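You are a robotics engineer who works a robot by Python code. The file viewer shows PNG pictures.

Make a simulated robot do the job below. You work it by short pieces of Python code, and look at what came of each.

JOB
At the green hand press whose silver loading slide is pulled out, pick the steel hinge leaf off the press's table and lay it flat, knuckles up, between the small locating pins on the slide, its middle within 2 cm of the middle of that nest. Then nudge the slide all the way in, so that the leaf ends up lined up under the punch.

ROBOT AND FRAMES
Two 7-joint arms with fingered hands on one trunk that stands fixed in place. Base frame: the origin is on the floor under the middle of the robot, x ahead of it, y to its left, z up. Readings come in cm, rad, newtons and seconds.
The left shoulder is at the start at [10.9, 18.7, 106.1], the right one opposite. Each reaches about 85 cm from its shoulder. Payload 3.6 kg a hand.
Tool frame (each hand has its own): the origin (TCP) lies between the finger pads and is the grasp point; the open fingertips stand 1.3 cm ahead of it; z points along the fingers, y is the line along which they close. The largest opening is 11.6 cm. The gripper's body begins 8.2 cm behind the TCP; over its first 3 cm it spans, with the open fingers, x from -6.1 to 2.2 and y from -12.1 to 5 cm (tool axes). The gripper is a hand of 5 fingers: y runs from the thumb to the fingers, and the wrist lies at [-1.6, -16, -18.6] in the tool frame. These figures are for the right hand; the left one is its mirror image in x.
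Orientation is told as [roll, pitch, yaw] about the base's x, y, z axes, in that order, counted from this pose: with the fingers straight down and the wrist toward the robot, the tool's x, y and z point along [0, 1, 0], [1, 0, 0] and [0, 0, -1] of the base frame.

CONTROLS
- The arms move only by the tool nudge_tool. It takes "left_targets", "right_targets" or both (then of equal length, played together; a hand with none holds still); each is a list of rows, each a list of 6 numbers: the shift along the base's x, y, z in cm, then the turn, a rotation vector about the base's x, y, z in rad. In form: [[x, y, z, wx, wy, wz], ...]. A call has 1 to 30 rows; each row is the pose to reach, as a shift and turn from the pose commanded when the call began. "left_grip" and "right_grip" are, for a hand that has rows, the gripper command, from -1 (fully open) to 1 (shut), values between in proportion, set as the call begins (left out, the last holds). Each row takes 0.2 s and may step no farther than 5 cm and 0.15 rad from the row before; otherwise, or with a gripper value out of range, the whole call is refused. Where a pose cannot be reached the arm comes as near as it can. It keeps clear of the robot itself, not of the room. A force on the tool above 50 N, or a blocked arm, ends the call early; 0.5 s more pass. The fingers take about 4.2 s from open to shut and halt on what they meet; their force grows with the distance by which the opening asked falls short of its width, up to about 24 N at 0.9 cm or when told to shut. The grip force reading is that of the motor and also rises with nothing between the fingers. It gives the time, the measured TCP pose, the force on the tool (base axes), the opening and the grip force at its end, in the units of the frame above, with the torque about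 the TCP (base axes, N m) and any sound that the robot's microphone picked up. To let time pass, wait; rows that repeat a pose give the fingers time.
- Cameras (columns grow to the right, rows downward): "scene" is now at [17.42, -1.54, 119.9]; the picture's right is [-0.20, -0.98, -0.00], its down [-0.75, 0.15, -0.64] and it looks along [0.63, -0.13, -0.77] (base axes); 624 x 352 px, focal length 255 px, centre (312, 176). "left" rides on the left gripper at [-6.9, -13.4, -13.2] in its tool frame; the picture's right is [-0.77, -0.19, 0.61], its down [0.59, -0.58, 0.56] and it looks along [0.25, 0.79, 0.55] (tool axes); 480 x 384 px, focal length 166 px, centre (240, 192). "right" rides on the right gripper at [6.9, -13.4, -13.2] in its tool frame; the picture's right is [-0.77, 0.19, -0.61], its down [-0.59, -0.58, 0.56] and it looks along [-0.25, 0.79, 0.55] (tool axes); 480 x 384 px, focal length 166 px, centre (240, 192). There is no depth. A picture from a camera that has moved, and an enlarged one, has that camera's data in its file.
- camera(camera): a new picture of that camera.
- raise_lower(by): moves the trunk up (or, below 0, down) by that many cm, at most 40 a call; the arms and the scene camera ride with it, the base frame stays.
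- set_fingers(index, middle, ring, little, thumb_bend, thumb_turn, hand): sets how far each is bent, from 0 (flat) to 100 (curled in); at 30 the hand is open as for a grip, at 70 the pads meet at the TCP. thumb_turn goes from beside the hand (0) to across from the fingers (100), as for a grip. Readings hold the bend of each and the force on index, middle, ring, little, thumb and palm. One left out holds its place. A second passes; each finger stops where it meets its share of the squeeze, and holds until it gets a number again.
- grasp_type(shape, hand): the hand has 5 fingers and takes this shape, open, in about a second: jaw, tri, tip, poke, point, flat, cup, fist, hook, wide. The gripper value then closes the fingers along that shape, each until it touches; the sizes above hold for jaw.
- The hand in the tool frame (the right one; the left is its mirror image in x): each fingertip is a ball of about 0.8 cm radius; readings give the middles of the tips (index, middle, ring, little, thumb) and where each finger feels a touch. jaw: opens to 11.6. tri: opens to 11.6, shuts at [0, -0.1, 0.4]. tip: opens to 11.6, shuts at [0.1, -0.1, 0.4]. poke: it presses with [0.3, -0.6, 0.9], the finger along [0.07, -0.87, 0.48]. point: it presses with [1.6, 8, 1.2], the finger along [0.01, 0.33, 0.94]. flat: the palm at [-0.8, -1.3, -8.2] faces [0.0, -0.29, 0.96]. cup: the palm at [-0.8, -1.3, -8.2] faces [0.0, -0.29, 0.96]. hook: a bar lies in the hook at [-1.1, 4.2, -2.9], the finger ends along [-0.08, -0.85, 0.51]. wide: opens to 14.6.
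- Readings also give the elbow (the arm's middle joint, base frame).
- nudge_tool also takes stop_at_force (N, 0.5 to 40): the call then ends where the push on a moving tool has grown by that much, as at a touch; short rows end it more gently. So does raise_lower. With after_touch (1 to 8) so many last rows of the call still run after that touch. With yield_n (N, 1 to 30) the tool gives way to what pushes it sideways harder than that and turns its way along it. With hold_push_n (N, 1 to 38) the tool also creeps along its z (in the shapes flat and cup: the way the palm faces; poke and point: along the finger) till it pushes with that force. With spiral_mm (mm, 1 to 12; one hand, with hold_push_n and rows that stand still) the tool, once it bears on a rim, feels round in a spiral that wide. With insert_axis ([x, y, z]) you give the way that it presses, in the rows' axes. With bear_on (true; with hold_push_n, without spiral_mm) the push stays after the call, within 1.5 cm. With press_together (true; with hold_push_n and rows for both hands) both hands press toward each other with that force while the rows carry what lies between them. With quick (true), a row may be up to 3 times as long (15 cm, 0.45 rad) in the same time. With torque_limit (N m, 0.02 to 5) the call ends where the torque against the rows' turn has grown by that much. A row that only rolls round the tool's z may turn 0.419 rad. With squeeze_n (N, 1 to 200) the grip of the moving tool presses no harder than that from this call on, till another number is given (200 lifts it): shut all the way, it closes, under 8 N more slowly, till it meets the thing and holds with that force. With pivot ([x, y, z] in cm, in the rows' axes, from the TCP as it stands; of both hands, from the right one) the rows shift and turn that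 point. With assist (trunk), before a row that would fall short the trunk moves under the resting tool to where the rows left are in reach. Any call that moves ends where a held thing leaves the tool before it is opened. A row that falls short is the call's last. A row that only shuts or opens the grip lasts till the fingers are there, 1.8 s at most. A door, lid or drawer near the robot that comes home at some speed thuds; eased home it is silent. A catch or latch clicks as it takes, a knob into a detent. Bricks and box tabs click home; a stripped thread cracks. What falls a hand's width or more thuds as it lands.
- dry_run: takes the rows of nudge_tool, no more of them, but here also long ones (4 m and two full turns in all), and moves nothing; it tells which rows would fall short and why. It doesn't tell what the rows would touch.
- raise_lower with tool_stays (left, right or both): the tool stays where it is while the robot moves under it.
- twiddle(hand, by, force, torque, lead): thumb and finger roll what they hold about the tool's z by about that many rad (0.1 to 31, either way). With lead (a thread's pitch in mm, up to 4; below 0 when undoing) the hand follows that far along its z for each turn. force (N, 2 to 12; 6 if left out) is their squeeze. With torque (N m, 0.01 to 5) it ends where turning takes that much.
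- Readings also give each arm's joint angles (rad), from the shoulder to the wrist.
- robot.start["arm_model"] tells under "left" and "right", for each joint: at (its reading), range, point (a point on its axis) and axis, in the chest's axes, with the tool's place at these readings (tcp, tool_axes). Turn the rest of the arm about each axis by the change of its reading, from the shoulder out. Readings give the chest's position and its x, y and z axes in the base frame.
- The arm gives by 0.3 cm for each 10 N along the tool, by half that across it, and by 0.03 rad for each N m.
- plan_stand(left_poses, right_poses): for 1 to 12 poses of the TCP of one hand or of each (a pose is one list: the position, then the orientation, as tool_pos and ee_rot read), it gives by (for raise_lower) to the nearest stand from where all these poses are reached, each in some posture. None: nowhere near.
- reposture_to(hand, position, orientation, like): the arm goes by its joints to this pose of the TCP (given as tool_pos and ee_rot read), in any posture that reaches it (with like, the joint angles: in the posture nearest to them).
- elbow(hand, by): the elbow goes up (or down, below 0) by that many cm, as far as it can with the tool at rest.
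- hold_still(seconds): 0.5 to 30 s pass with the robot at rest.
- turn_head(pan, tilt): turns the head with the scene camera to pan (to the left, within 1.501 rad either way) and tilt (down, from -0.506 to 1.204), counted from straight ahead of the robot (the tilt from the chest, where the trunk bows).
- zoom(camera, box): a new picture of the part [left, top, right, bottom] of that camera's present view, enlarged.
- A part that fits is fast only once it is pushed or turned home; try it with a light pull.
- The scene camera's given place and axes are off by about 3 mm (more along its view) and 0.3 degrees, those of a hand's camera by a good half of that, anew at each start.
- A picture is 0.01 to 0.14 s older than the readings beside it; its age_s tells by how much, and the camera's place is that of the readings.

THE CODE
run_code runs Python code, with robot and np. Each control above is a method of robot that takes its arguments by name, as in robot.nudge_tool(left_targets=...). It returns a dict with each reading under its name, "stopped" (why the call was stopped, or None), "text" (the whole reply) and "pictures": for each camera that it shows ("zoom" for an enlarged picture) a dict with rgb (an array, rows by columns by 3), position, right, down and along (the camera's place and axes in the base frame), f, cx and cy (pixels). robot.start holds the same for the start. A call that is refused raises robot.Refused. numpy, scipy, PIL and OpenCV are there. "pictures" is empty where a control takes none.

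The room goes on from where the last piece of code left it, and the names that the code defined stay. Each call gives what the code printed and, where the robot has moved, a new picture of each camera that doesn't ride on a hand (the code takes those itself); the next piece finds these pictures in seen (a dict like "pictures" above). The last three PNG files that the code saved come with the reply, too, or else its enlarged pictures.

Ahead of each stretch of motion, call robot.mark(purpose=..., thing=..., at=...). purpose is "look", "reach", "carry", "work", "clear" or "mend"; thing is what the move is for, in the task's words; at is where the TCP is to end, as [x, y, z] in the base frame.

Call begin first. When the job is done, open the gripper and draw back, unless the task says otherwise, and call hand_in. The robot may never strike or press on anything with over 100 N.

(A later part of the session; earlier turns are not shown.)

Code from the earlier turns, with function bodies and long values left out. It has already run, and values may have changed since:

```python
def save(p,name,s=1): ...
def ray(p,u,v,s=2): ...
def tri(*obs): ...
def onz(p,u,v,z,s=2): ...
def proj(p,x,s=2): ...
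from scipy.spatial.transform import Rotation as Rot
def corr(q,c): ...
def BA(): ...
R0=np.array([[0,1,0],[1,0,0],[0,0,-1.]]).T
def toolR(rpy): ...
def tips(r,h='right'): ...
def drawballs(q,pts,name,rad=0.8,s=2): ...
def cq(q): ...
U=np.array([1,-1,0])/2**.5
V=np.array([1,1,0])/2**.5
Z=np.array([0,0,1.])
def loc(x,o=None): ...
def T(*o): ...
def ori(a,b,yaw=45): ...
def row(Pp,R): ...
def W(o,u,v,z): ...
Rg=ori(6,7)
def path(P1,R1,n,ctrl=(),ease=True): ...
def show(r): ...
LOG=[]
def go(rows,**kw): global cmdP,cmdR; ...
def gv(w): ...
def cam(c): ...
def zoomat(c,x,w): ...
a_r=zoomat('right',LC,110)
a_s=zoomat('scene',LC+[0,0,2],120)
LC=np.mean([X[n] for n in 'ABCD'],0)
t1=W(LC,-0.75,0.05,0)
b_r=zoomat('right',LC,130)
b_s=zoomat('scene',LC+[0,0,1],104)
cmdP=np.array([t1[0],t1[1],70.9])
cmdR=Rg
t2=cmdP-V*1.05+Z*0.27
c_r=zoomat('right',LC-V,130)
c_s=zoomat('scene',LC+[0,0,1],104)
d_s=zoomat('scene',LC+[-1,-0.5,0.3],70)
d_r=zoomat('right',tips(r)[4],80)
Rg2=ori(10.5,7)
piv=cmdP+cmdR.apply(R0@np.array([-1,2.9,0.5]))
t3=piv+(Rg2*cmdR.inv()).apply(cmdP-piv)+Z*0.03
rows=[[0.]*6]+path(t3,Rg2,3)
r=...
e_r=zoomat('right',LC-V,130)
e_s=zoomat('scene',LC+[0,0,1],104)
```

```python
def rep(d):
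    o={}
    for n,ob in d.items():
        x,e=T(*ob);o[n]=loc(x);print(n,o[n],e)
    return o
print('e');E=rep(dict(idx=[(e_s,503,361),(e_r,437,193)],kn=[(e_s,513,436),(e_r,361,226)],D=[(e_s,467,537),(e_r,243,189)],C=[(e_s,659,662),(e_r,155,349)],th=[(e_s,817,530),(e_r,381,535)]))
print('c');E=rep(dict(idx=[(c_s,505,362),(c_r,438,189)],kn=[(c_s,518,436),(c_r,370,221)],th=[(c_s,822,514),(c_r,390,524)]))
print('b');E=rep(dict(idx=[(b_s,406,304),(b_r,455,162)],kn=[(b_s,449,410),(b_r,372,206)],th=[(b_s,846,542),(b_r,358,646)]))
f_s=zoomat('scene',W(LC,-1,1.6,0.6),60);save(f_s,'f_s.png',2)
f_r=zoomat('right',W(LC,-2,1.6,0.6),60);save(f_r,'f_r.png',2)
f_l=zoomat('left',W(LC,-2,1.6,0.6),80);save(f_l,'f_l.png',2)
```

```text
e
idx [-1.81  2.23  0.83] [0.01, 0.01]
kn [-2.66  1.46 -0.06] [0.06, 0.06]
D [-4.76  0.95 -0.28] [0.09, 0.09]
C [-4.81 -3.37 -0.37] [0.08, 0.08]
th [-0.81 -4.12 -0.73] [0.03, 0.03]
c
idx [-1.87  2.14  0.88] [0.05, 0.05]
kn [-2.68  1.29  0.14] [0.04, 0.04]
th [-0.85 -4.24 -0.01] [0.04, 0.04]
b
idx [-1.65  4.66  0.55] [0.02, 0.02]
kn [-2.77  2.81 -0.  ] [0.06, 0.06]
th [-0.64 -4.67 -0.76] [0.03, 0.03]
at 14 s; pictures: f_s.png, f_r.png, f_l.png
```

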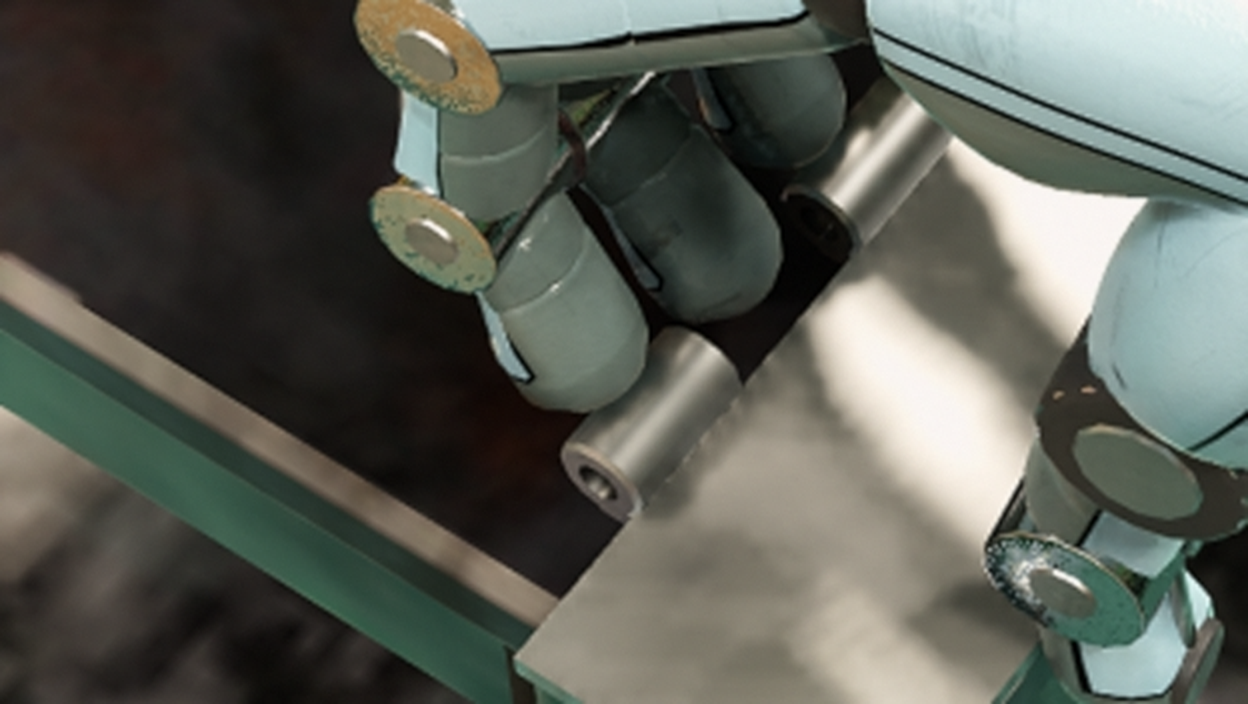

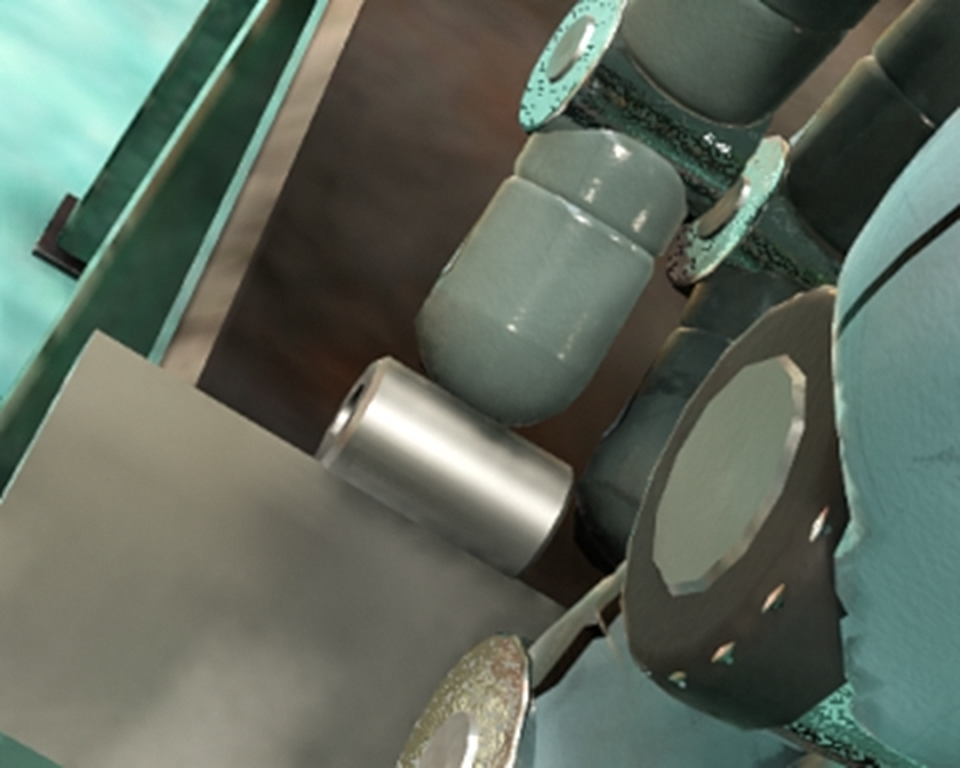

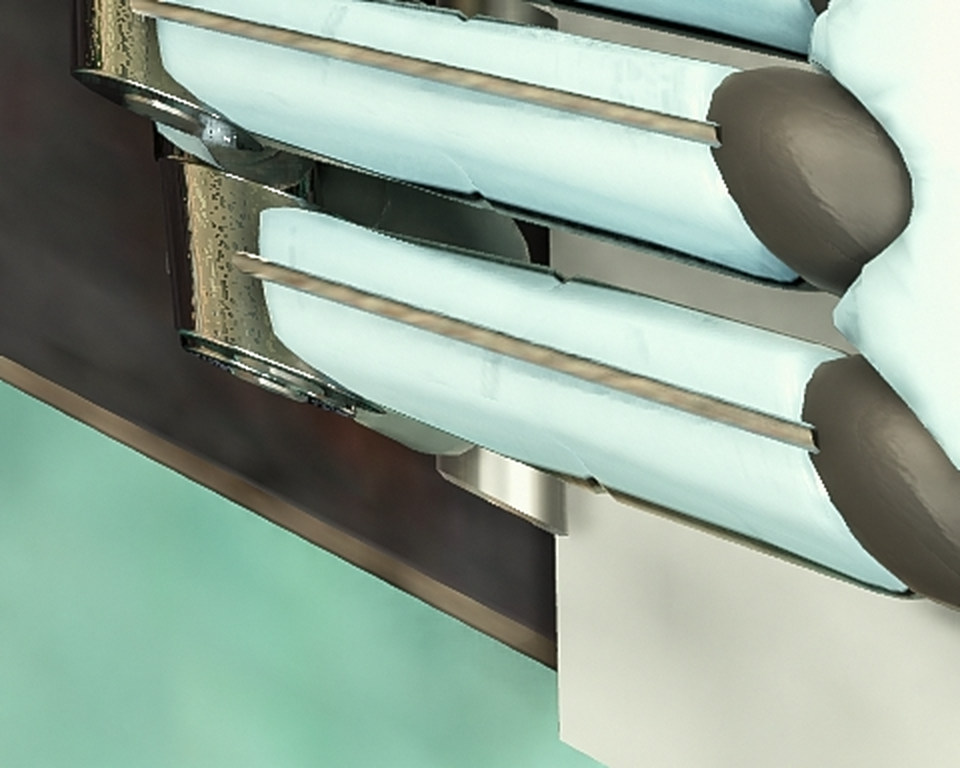

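```python
Rg3=ori(7.3,7.5)
piv=cmdP+cmdR.apply(R0@np.array([0,-3.2,0.5]))
t4=piv+(Rg3*cmdR.inv()).apply(cmdP-piv)-V*0.1
print(t4-cmdP)
robot.mark(purpose='mend',thing='steel hinge leaf',at=list(map(float,t4)))
rows=[[0.]*6]+path(t4,Rg3,2)
r=go(rows,right_grip=gv(6.0));show(r)
if r['stopped'] is None and r['right_finger forces'][4]<2 and r['right_finger forces'][0]<2:
    robot.mark(purpose='reach',thing='steel hinge leaf',at=list(map(float,t4)))
    r=go([[0.]*6],right_grip=gv(4.25));show(r)
g_r=zoomat('right',LC-V,130);g_s=zoomat('scene',LC+[0,0,1],104)
for q,n in((g_r,'g_r'),(g_s,'g_s')): drawballs(q,tips(r),n+'.png')
```

```text
[-0.03 -0.03 -0.17]
stopped: None
time 15.7
left_tool_pos [60.91, 5.01, 103.8]
right_tool_pos [46.77, -5.6, 70.85]
right_ee_rot [0.13, -0.131, 0.789]
right_ft_force [1.0, 0.7, 1.2]
right_torque [0.01, -0.03, 0.0]
right_width 6.04
right_grasp_force 0.1
right_shape jaw
right_bend [49.0, 49.0, 49.0, 50.0, 49.0, 100.0]
right_finger forces [0.0, 1.0, 0.1, 0.1, 0.0, 0.0]
right_fingertips [[0.88, 3.8, 0.51], [-1.06, 3.78, 0.44], [-2.8, 3.71, -0.15], [-4.39, 4.05, -1.56], [0.03, -3.84, 0.52]]
right_touch [None, [-1.43, 3.5, 1.29], None, None, None]
right_joint angles [0.471, 1.051, -0.667, 2.196, 0.787, -0.606, 0.335]
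right_elbow [19.09, -44.23, 88.36]
chest position [6.64, -0.03, 105.05]
tips (leaf frame)
 [[-1.67  2.68  0.34]
 [ 0.26  2.69  0.16]
 [ 2.06  2.58  0.51]
 [ 3.82  2.77  1.74]
 [-0.8  -4.87 -0.77]]
stopped: None
time 16.9
left_tool_pos [60.91, 5.01, 103.79]
right_tool_pos [46.77, -5.58, 71.02]
right_ee_rot [0.13, -0.131, 0.789]
right_ft_force [0.5, -1.1, 3.6]
right_mean force [0.2, 0.19, 2.49]
right_torque [-0.02, 0.01, 0.03]
right_width 4.95
right_grasp_force 13.5
right_shape jaw
right_bend [52.0, 54.0, 52.0, 56.0, 53.0, 100.0]
right_finger forces [8.5, 1.5, 2.8, 0.0, 11.8, 0.0]
right_fingertips [[0.9, 3.37, 0.53], [-1.04, 3.14, 0.45], [-2.87, 3.49, -0.14], [-4.33, 3.11, -1.57], [-0.01, -3.22, 0.45]]
right_touch [[0.91, 2.87, 0.45], [-1.4, 2.72, 1.14], [-2.88, 2.9, -0.04], None, [0.01, -2.48, 0.42]]
right_joint angles [0.473, 1.052, -0.665, 2.197, 0.789, -0.607, 0.337]
right_elbow [19.34, -44.41, 88.66]
chest position [6.63, -0.02, 105.04]
tips (leaf frame)
 [[-1.71  2.27  0.44]
 [ 0.23  2.07  0.24]
 [ 2.12  2.38  0.63]
 [ 3.75  1.85  1.8 ]
 [-0.77 -4.25 -0.46]]
at 17 s; pictures: scene, g_r.png, g_s.png
```

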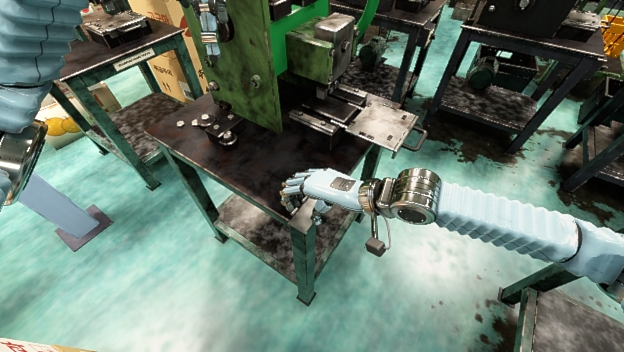

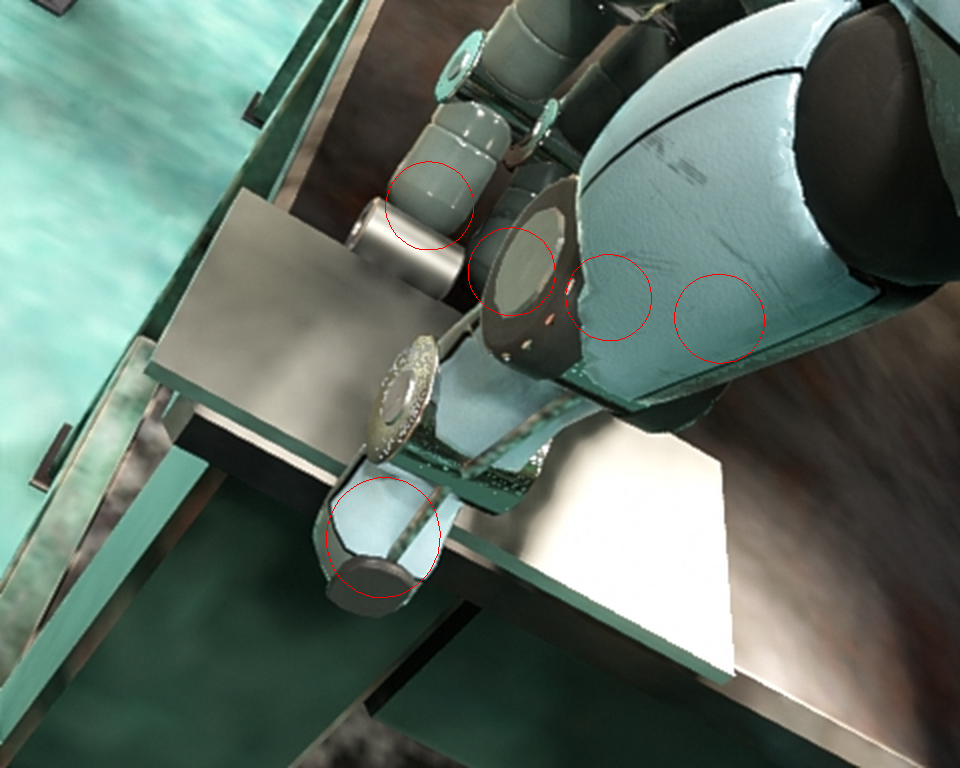

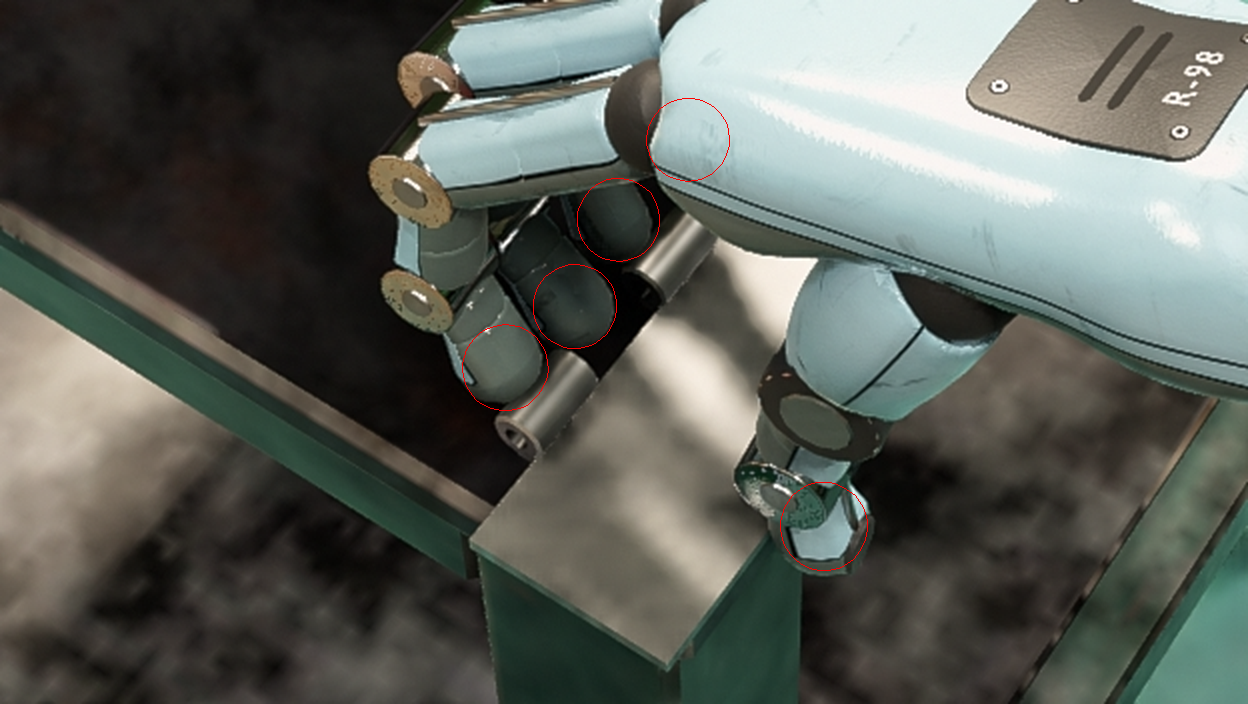

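```python
Pg=cmdP.copy()
t5=cmdP+Z*4+V*0.3+U*0.5
robot.mark(purpose='carry',thing='steel hinge leaf',at=list(map(float,t5)))
r=go(path(t5,Rg3,6));show(r)
h_r=zoomat('right',LC-V+(t5-Pg),130);h_s=zoomat('scene',LC+[0,0,1]+(t5-Pg),104)
for q,n in((h_r,'h_r'),(h_s,'h_s')): drawballs(q,tips(r),n+'.png')
```

```text
stopped: stopped in row 5 (right hand): the held thing left the tool; the commanded pose is now the measured one
time 18.1
left_tool_pos [60.92, 5.02, 103.79]
right_tool_pos [47.15, -5.61, 74.09]
right_ee_rot [0.131, -0.129, 0.789]
right_ft_force [0.1, 0.6, 0.0]
right_torque [0.03, -0.02, 0.01]
right_width 4.03
right_grasp_force 0.0
right_shape jaw
right_bend [56.0, 55.0, 55.0, 55.0, 57.0, 100.0]
right_finger forces [0.0, 0.1, 0.0, 0.0, 0.0, 0.0]
right_fingertips [[0.82, 2.82, 0.4], [-0.98, 2.86, 0.46], [-2.8, 3.0, -0.08], [-4.43, 3.2, -1.56], [-0.01, -2.76, 0.37]]
right_joint angles [0.513, 1.089, -0.63, 2.246, 0.836, -0.66, 0.372]
right_elbow [19.97, -44.68, 90.01]
chest position [6.65, -0.03, 105.04]
tips (leaf frame)
 [[-1.32  1.96  3.55]
 [ 0.46  2.04  3.27]
 [ 2.33  2.15  3.58]
 [ 4.14  2.2   4.85]
 [-0.47 -3.56  2.76]]
at 18 s; pictures: scene, h_r.png, h_s.png
```

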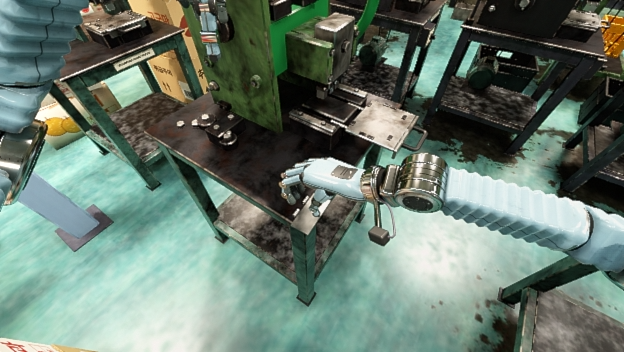

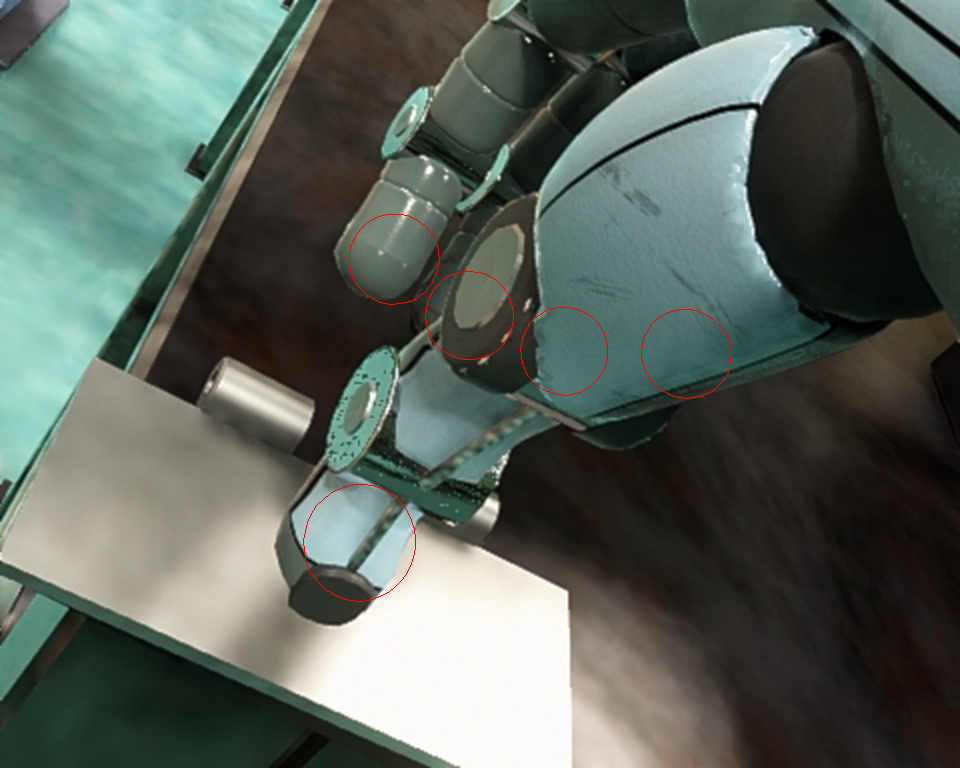

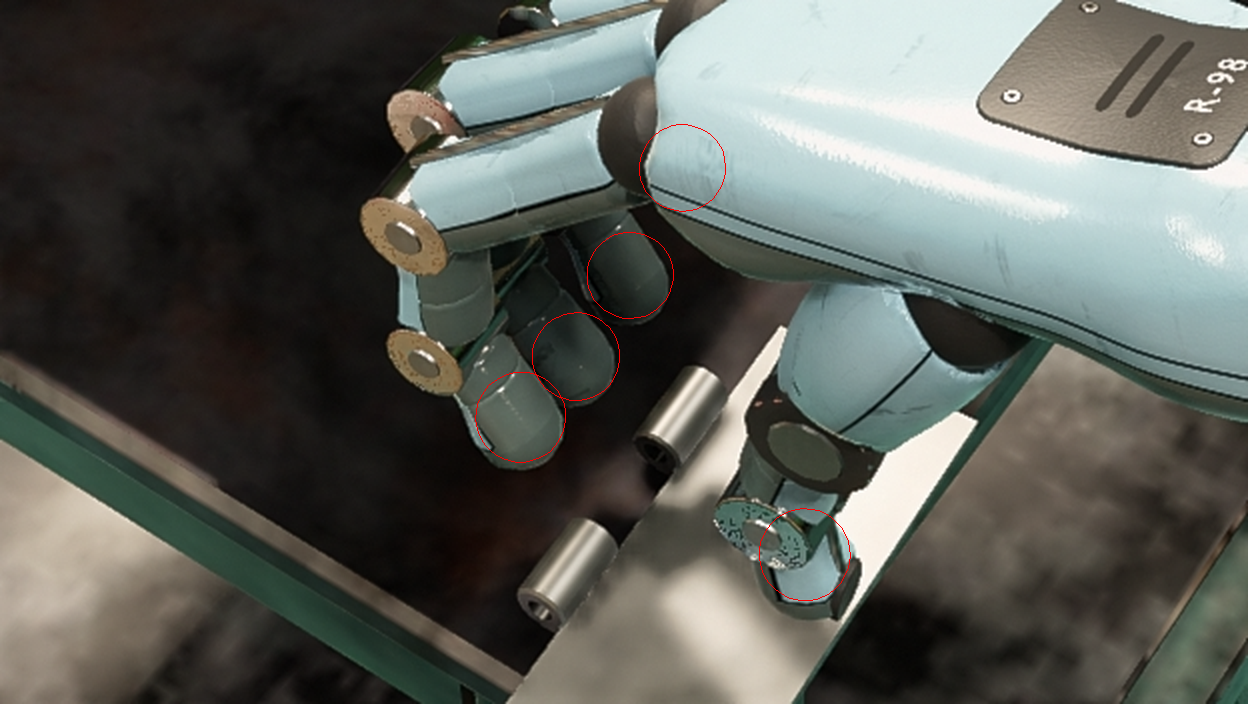

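```python
print(r['text'][-600:])
i_r=zoomat('right',LC-V*1.5,130);i_s=zoomat('scene',LC-V*1.5,124)
save(i_r,'i_r.png',2);save(i_s,'i_s.png',2)
i_t=zoomat('scene',tips(r)[4]+[0,0,1],50);save(i_t,'i_t.png',2)
```

```text
ight_fingertips: [[0.82, 2.82, 0.4], [-0.98, 2.86, 0.46], [-2.8, 3.0, -0.08], [-4.43, 3.2, -1.56], [-0.01, -2.76, 0.37]]
right_joint angles: [0.513, 1.089, -0.63, 2.246, 0.836, -0.66, 0.372]
right_elbow: [19.97, -44.68, 90.01]
right joints allow a turn about the tool's z of: [1.571, -0.175]
trunk travel left (down, up): [-24.4, 51.9]
chest position: [6.65, -0.03, 105.04]
chest axes: [[0.9754, 0.0001, -0.2203], [-0.0001, 1.0, 0.0002], [0.2203, -0.0001, 0.9754]]
head pan, tilt: [-0.199, 0.876]
stopped in row 5 (right hand): the held thing left the tool; the commanded pose is now the measured one
at 18 s; pictures: i_r.png, i_s.png, i_t.png
```

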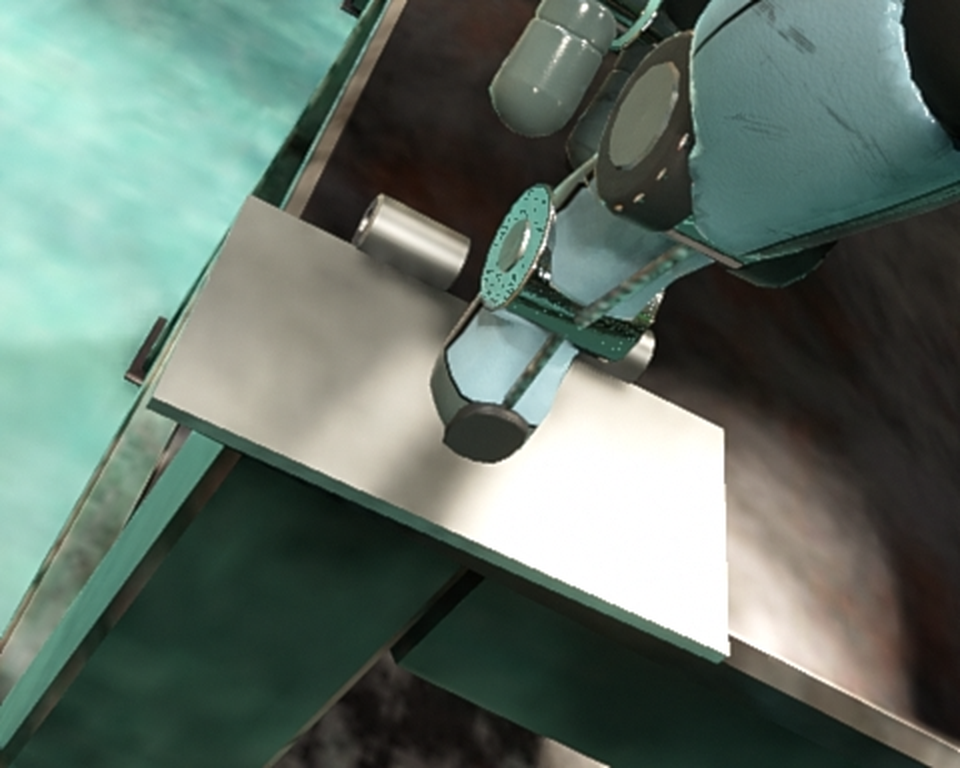

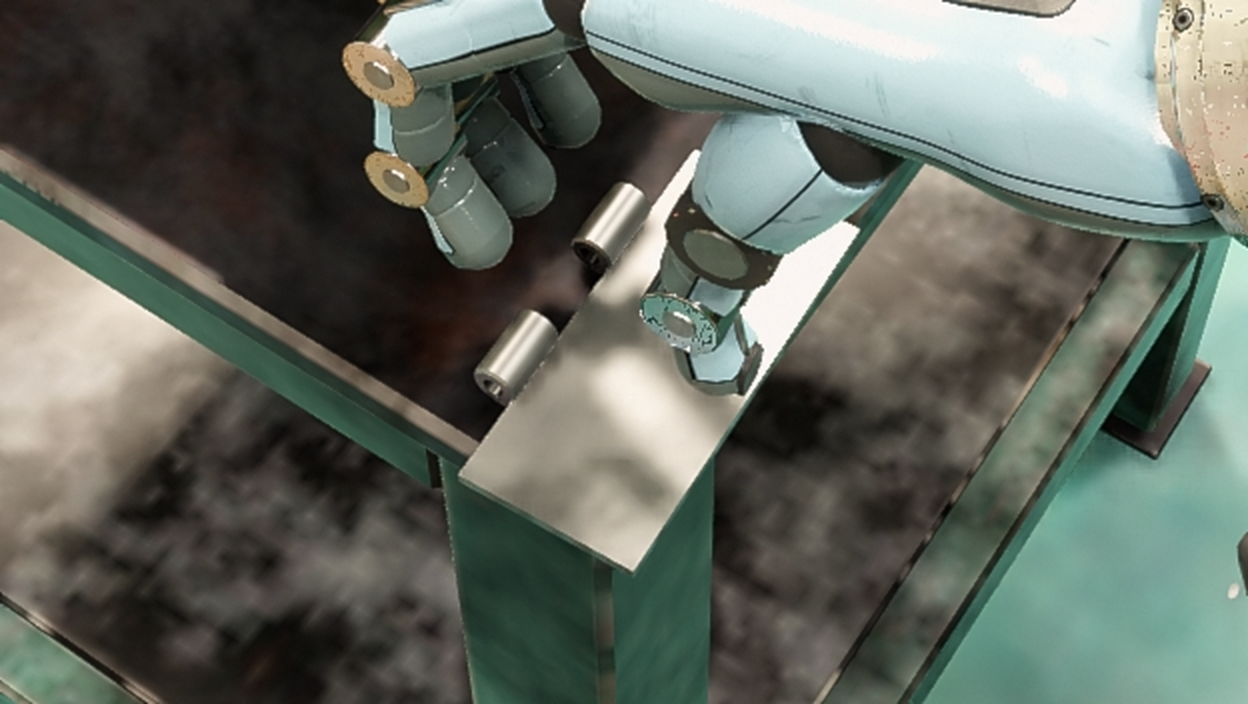

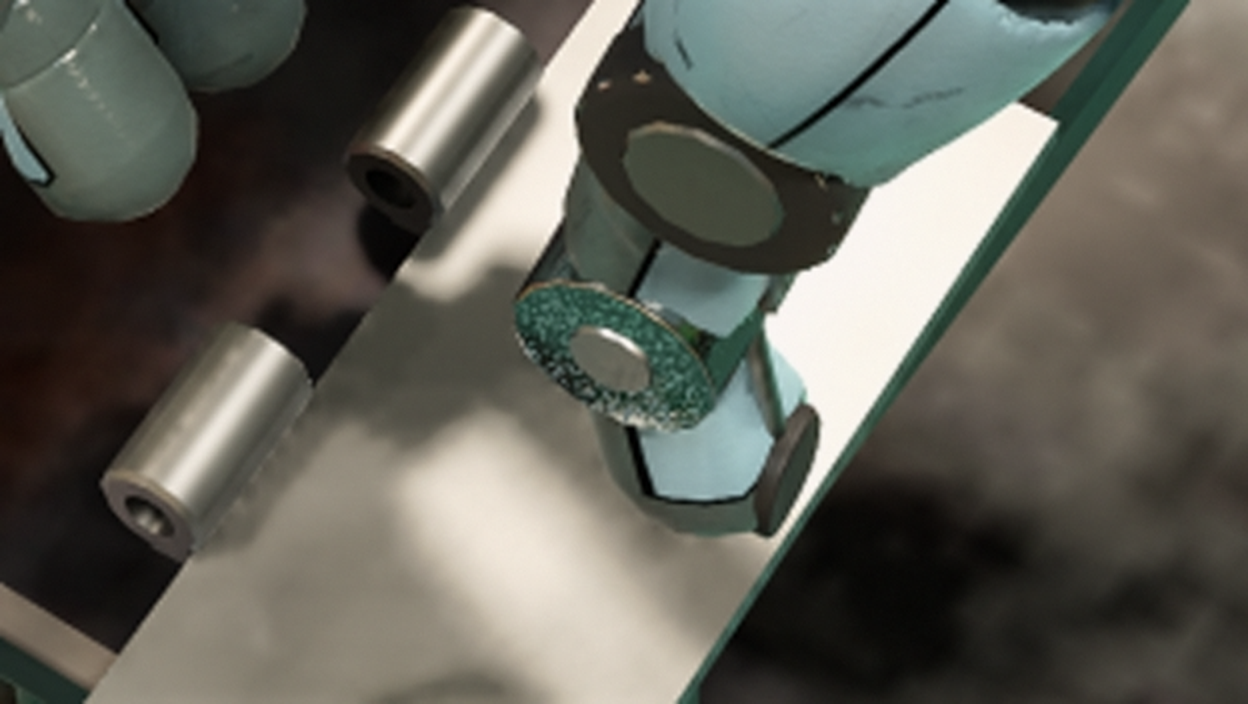

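```python
E=rep(dict(D=[(i_s,458,475),(i_r,251,195)],C=[(i_s,633,570),(i_r,152,398)],B=[(i_s,859,228),(i_r,729,656)],A=[(i_s,697,149),(i_r,724,429)],kn=[(i_s,492,384),(i_r,367,218)],idx=[(i_s,476,234),(i_r,535,93)],th=[(i_s,717,357),(i_r,490,392)]))
print('scene only on z=70.3')
for nm,q,pts in(('now',i_s,dict(D=(458,475),C=(633,570),B=(859,228),A=(697,149))),('start',a_s,dict(D=(433,516),C=(601,619),B=(860,285),A=(699,197))),('g',g_s,dict(D=(470,540),C=(666,664))),('e',e_s,dict(D=(467,537),C=(659,662))),('c',c_s,dict(D=(474,539),C=(668,668)))):
    print(nm,{n:loc(onz(cq(q),u,v,70.3))[:2] for n,(u,v) in pts.items()})
print('table',[loc(onz(cq(a_s),u,v,70.0)) for u,v in((671,606),(900,306),(630,585))])
print('g');E=rep(dict(idx=[(g_s,503,364),(g_r,432,195)],kn=[(g_s,515,437),(g_r,361,222)],D=[(g_s,470,540),(g_r,243,187)],C=[(g_s,666,664),(g_r,150,360)],th=[(g_s,820,528),(g_r,376,541)]))
```

```text
D [-4.88  0.11 -0.11] [0.04, 0.04]
C [-4.66 -4.3  -0.11] [0.08, 0.08]
B [ 5.48 -3.66 -0.32] [0.02, 0.02]
A [ 5.1   0.59 -0.05] [0.04, 0.04]
kn [-2.86  0.68  0.21] [0.08, 0.08]
idx [-1.56  1.83  3.58] [0.04, 0.04]
th [-0.68 -3.74  2.51] [0.03, 0.03]
scene only on z=70.3
now {'D': array([-4.76,  0.21]), 'C': array([-4.51, -4.19]), 'B': array([ 5.51, -3.66]), 'A': array([5.3 , 0.69])}
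start {'D': array([-4.87,  2.3 ]), 'C': array([-4.84, -2.06]), 'B': array([ 5.17, -2.07]), 'A': array([5.18, 2.34])}
g {'D': array([-4.66,  0.92]), 'C': array([-4.7 , -3.47])}
e {'D': array([-4.65,  1.  ]), 'C': array([-4.75, -3.34])}
c {'D': array([-4.62,  0.86]), 'C': array([-4.76, -3.55])}
table [array([-3.67, -3.  , -0.61]), array([ 5.37, -3.03, -0.61]), array([-3.75, -2.01, -0.61])]
g
idx [-1.79  2.25  0.69] [0.01, 0.01]
kn [-2.67  1.38  0.04] [0.05, 0.05]
D [-4.77  0.85 -0.18] [0.05, 0.05]
C [-4.77 -3.5  -0.3 ] [0.06, 0.06]
th [-0.75 -4.15 -0.7 ] [0.03, 0.03]
at 18 s; pictures: none, as the robot has not moved
```

```python
S=dict(a=(a_r,a_s,(490,300),(745,408),(457,562),(840,460),(660,100),(748,317),0),b=(b_r,b_s,(386,477),(783,505),(358,697),(884,552),(529,305),(799,414),1),
c=(c_r,c_s,(417,372),(766,478),(386,570),(861,527),(546,254),(797,401),2),e=(e_r,e_s,(402,392),(776,498),(372,586),(860,546),(538,255),(823,433),4),
g=(g_r,g_s,(399,396),(774,497),(370,590),(862,543),(530,258),(815,423),6),i=(i_r,i_s,(517,241),(681,323),(487,435),(751,367),(643,118),(715,255),7))
for n,(qr,qs,j1,j2,n1,n2,m1,m2,k) in S.items():
    ip=loc(T((qr,*j1),(qs,*j2))[0]);na=loc(T((qr,*n1),(qs,*n2))[0]);mc=loc(T((qr,*m1),(qs,*m2))[0]);tp=loc(tips(LOG[k])[4])
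    d=tp-ip;d2=na-ip
    print(n,'mcp',mc,'ip',ip,'nail',na,'tip',tp,'tip dir (deg, + inward)',round(np.degrees(np.arctan2(d[1],-d[2])),1),'nail dir',round(np.degrees(np.arctan2(d2[1],-d2[2])),1))
print(rep(dict(dip=[(h_s,423,362),(h_r,404,122)],tip=[(h_s,518,428),(h_r,380,254)])))
```

```text
a mcp [-2.41 -4.07  9.48] ip [-2.25 -3.89  5.99] nail [-1.17 -5.42  4.03] tip [-1.1  -4.65  3.77] tip dir (deg, + inward) -18.8 nail dir -38.0
b mcp [-1.96 -4.43  5.29] ip [-1.69 -3.96  1.47] nail [-0.5  -5.39 -0.65] tip [-0.68 -4.67 -0.66] tip dir (deg, + inward) -18.5 nail dir -34.1
c mcp [-1.83 -4.3   5.37] ip [-1.85 -3.68  2.2 ] nail [-0.74 -5.    0.07] tip [-0.81 -4.2  -0.05] tip dir (deg, + inward) -13.1 nail dir -31.8
e mcp [-1.91 -4.86  4.92] ip [-1.77 -3.81  1.43] nail [-0.71 -4.97 -0.73] tip [-0.81 -4.09 -0.47] tip dir (deg, + inward) -8.3 nail dir -28.2
g mcp [-1.89 -4.69  5.1 ] ip [-1.75 -3.79  1.54] nail [-0.65 -4.99 -0.64] tip [-0.77 -4.25 -0.46] tip dir (deg, + inward) -13.1 nail dir -28.8
i mcp [-1.73 -4.29  8.15] ip [-1.71 -3.51  4.99] nail [-0.57 -4.5   2.6 ] tip [-0.47 -3.56  2.76] tip dir (deg, + inward) -1.4 nail dir -22.6
dip [-2.36  3.2   5.39] [0.08, 0.08]
tip [-1.59  1.84  3.59] [0.03, 0.03]
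{'dip': array([-2.36,  3.2 ,  5.39]), 'tip': array([-1.59,  1.84,  3.59])}
at 18 s; pictures: none, as the robot has not moved
```

```python
robot.mark(purpose='mend',thing='steel hinge leaf',at=list(map(float,cmdP)))
r=robot.set_fingers(index=26,middle=18,ring=26,little=26,thumb_bend=75,hand='right');LOG.append(r);show(r)
j_r=zoomat('right',LC+[0,0,2],150);j_s=zoomat('scene',LC+V*1.5+[0,0,3],124)
for q,n in((j_r,'j_r'),(j_s,'j_s')): drawballs(q,tips(r),n+'.png')
```

```text
stopped: None
time 19.4
left_tool_pos [60.92, 5.01, 103.78]
right_tool_pos [47.18, -5.62, 74.09]
right_ee_rot [0.131, -0.129, 0.789]
right_ft_force [1.1, 0.6, 0.2]
right_mean force [-0.04, -0.13, 0.19]
right_torque [-0.03, -0.01, 0.03]
right_width 4.73
right_grasp_force 0.0
right_shape fingers
right_bend [39.0, 37.0, 37.0, 57.0, 61.0, 100.0]
right_finger forces [0.0, 0.0, 0.1, 0.1, 0.0, 0.0]
right_fingertips [[0.7, 5.32, 0.23], [-1.02, 5.56, 0.44], [-2.84, 5.63, -0.21], [-4.03, 3.1, -1.23], [0.31, -0.91, 0.22]]
right_joint angles [0.513, 1.091, -0.63, 2.244, 0.838, -0.658, 0.372]
right_elbow [19.97, -44.68, 90.01]
chest position [6.65, -0.02, 105.04]
tips (leaf frame)
 [[-1.16  4.43  4.03]
 [ 0.52  4.73  3.63]
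 [ 2.41  4.76  4.04]
 [ 3.73  2.14  4.56]
 [-0.75 -1.74  3.18]]
at 19 s; pictures: scene, j_r.png, j_s.png
```

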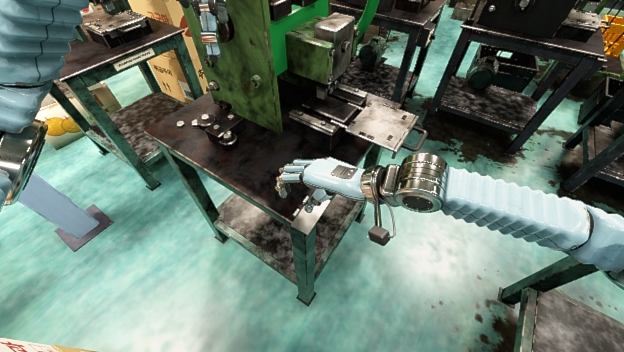

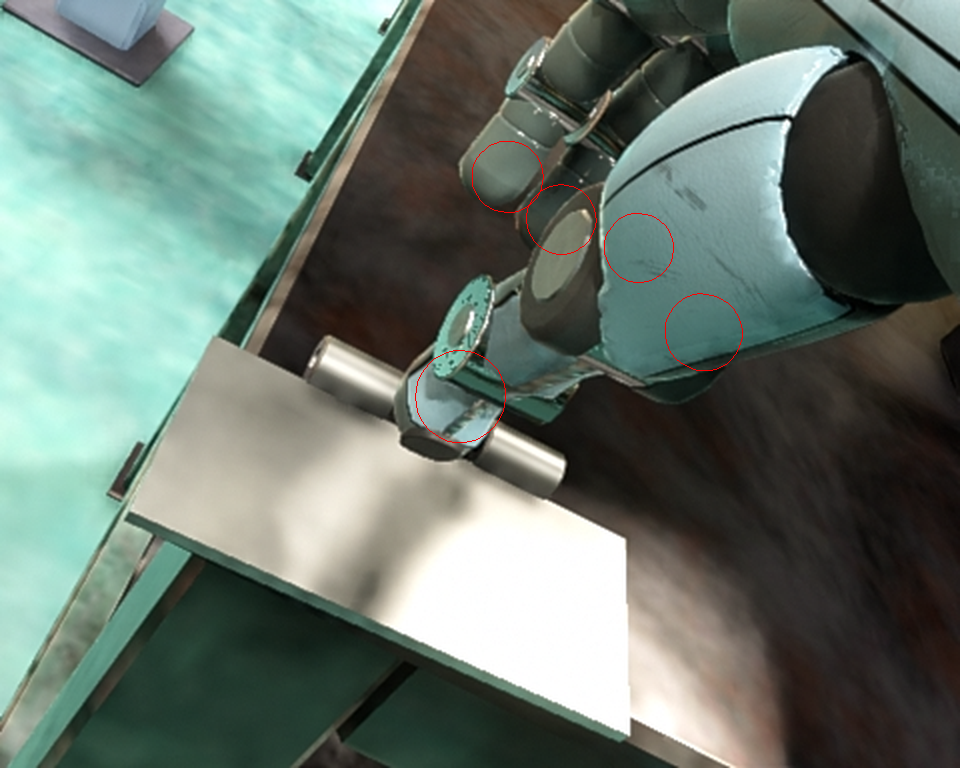

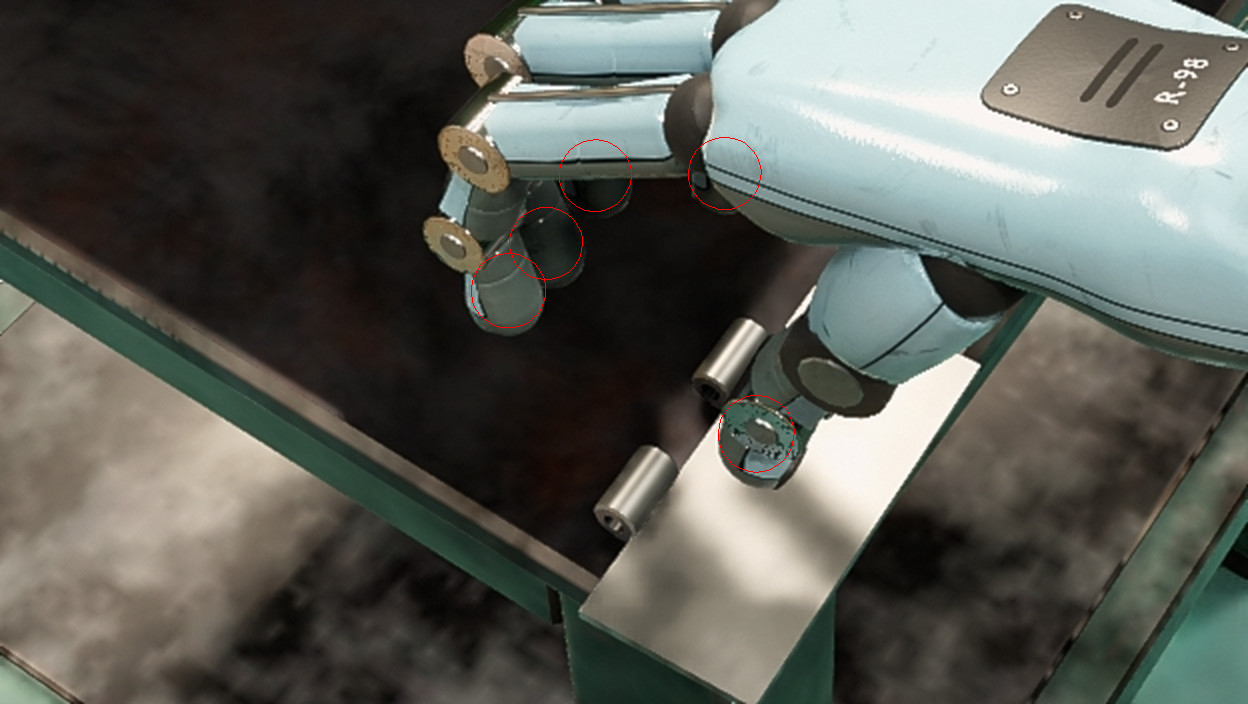

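```python
print(r['text'][-500:])
r=robot.hold_still(seconds=0.5);LOG.append(r);show(r)
j_r=zoomat('right',LC+[0,0,2],150);j_s=zoomat('scene',LC+V*1.5+[0,0,3],124)
for q,n in((j_r,'j_r'),(j_s,'j_s')): drawballs(q,tips(r),n+'.png')
```

```text
, 57.0, 61.0, 100.0]
right_finger forces: [0.0, 0.0, 0.1, 0.1, 0.0, 0.0]
right_fingertips: [[0.7, 5.32, 0.23], [-1.02, 5.56, 0.44], [-2.84, 5.63, -0.21], [-4.03, 3.1, -1.23], [0.31, -0.91, 0.22]]
right_joint angles: [0.513, 1.091, -0.63, 2.244, 0.838, -0.658, 0.372]
right_elbow: [19.97, -44.68, 90.01]
trunk travel left (down, up): [-24.4, 51.9]
chest position: [6.65, -0.02, 105.04]
chest axes: [[0.9754, 0.0, -0.2203], [0.0, 1.0, 0.0001], [0.2203, -0.0001, 0.9754]]
head pan, tilt: [-0.199, 0.876]
stopped: None
time 19.9
left_tool_pos [60.92, 5.01, 103.78]
right_tool_pos [47.18, -5.62, 74.09]
right_ee_rot [0.131, -0.129, 0.789]
right_ft_force [0.2, -0.6, -0.4]
right_mean force [-0.13, -0.16, 0.06]
right_torque [-0.01, 0.01, -0.03]
right_width 4.41
right_grasp_force 0.0
right_shape fingers
right_bend [37.0, 29.0, 34.0, 55.0, 71.0, 100.0]
right_finger forces [0.1, 0.2, 0.1, 0.0, 0.0, 0.0]
right_fingertips [[0.76, 5.63, 0.19], [-0.96, 6.73, 0.22], [-2.78, 6.04, -0.16], [-3.97, 3.36, -1.05], [0.35, -0.13, 0.09]]
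right_joint angles [0.513, 1.091, -0.63, 2.244, 0.838, -0.658, 0.372]
right_elbow [19.97, -44.68, 90.01]
chest position [6.65, -0.02, 105.04]
tips (leaf frame)
 [[-1.21  4.74  4.11]
 [ 0.48  5.87  4.  ]
 [ 2.34  5.17  4.05]
 [ 3.65  2.42  4.43]
 [-0.77 -0.98  3.42]]
at 20 s; pictures: scene, j_r.png, j_s.png
```

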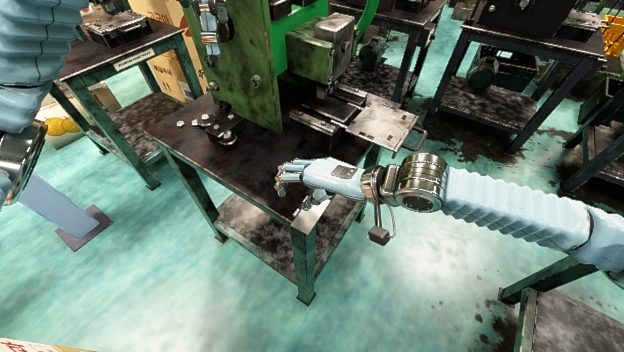

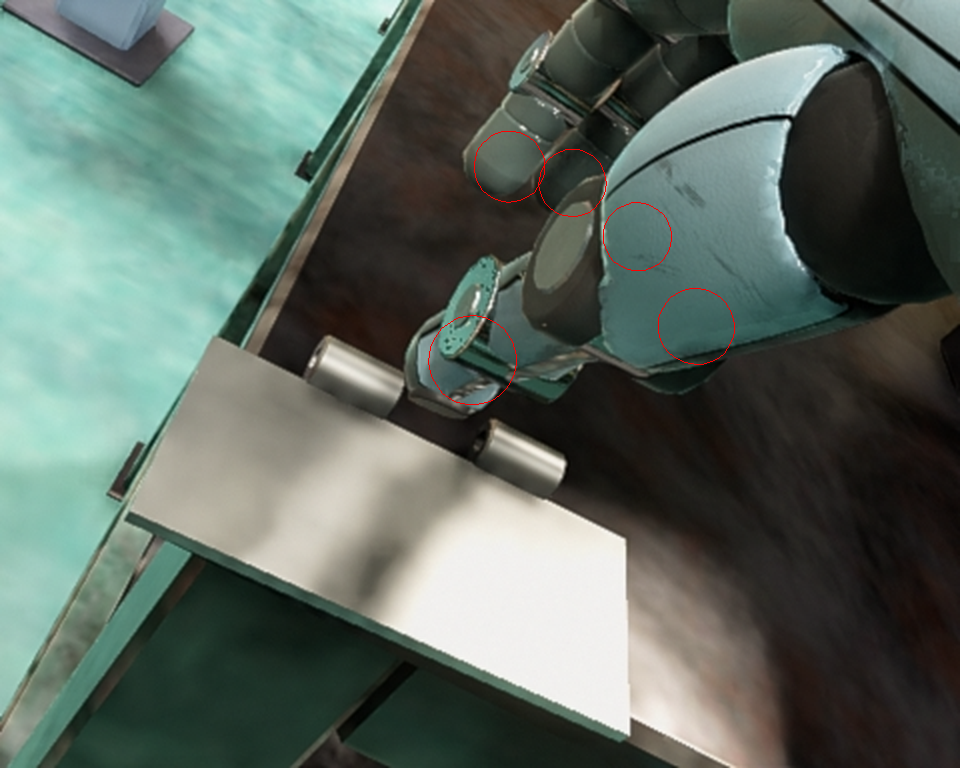

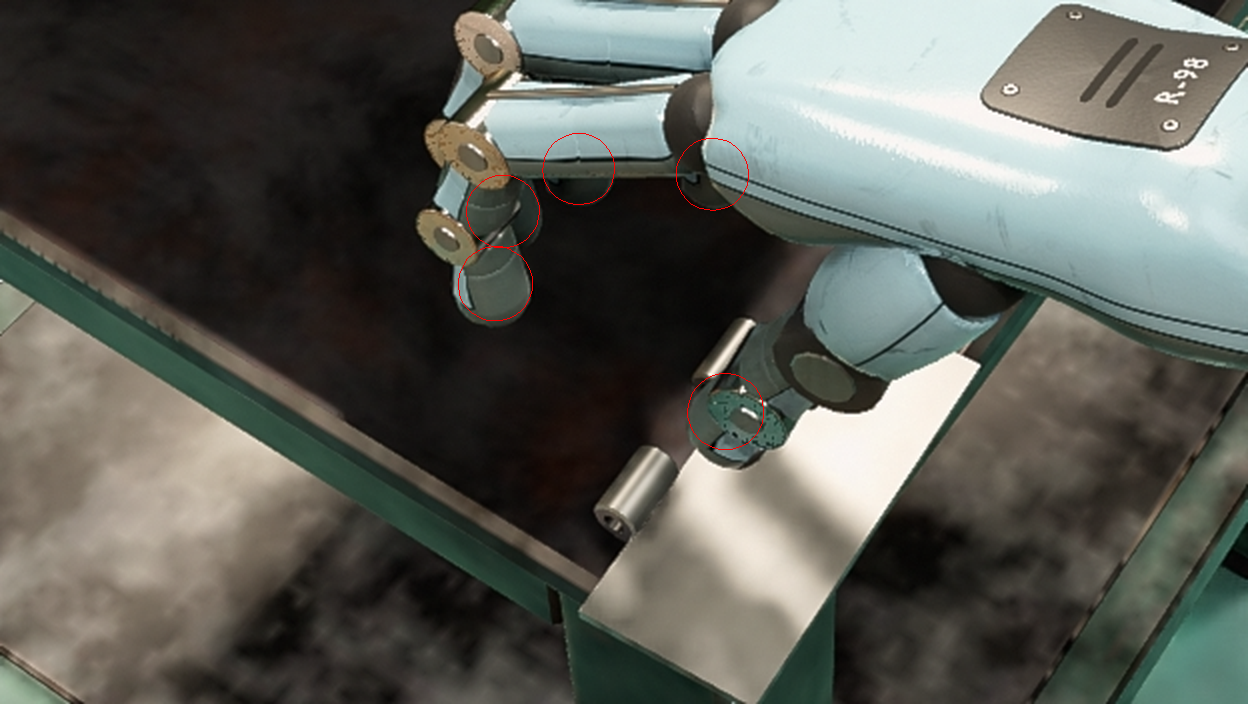

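```python
E=rep(dict(ip=[(j_s,745,418),(j_r,470,307)],nail=[(j_s,742,460),(j_r,440,407)],mcp=[(j_s,822,377),(j_r,561,256)]))
d2=E['nail']-E['ip'];print('nail dir',np.degrees(np.arctan2(d2[1],-d2[2])))
def ori2(a,b,dy=0): return Rot.from_euler('z',dy,degrees=True)*ori(a,b)
Rh=ori2(14,6,3)
def place_tip(R,tip_tool,world): return np.array(world)-R.apply(R0@np.array(tip_tool))
t6=place_tip(Rh,r['right_fingertips'][4],W(LC,-0.5,-5.2,1.4));print(t6,cmdP)
rows=path(t6,Rh,6)
print(robot.dry_run(right_targets=rows+[row(t6-Z*3,Rh)])['text'])
robot.mark(purpose='mend',thing='steel hinge leaf',at=list(map(float,t6)))
r=go(rows);show(r)
k_r=zoomat('right',LC-V*1.5+[0,0,1],130);k_s=zoomat('scene',LC-V*1.5+[0,0,2],104)
for q,n in((k_r,'k_r'),(k_s,'k_s')): drawballs(q,tips(r),n+'.png')
```

```text
ip [-1.72 -2.14  5.31] [0.04, 0.04]
nail [-0.96 -1.56  2.49] [0.12, 0.12]
mcp [-1.63 -3.9   8.13] [0.05, 0.05]
nail dir 11.682531268785542
[44.39 -8.79 72.1 ] [47.15 -5.61 74.09]
every row is in reach
right fingertips at the last pose, as now bent (base frame): [[47.4, -4.3, 70.2], [49.5, -4.6, 70.2], [50.3, -6.4, 70.3], [49.5, -9.3, 70.5], [43.9, -8.7, 68.9]]
stopped: None
time 21.6
left_tool_pos [60.92, 5.02, 103.78]
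right_tool_pos [44.39, -8.92, 71.9]
right_ee_rot [0.103, -0.241, 0.84]
right_ft_force [0.6, 0.4, -0.1]
right_torque [0.01, -0.01, -0.01]
right_width 5.67
right_grasp_force 0.1
right_shape fingers
right_bend [28.0, 21.0, 27.0, 47.0, 70.0, 100.0]
right_finger forces [0.0, 0.0, 0.0, 0.1, 0.1, 0.0]
right_fingertips [[0.92, 6.94, 0.2], [-1.05, 8.67, 0.21], [-2.82, 7.18, -0.24], [-4.07, 4.44, -1.06], [0.35, -0.13, 0.09]]
right_joint angles [0.326, 1.232, -0.648, 2.238, 0.857, -0.309, 0.22]
right_elbow [15.67, -47.61, 92.79]
chest position [6.65, -0.03, 105.04]
tips (leaf frame)
 [[-1.36  1.54  2.84]
 [ 0.5   3.38  3.05]
 [ 2.39  1.97  2.95]
 [ 3.87 -0.78  2.96]
 [-0.4  -5.3   1.2 ]]
at 22 s; pictures: scene, k_r.png, k_s.png
```

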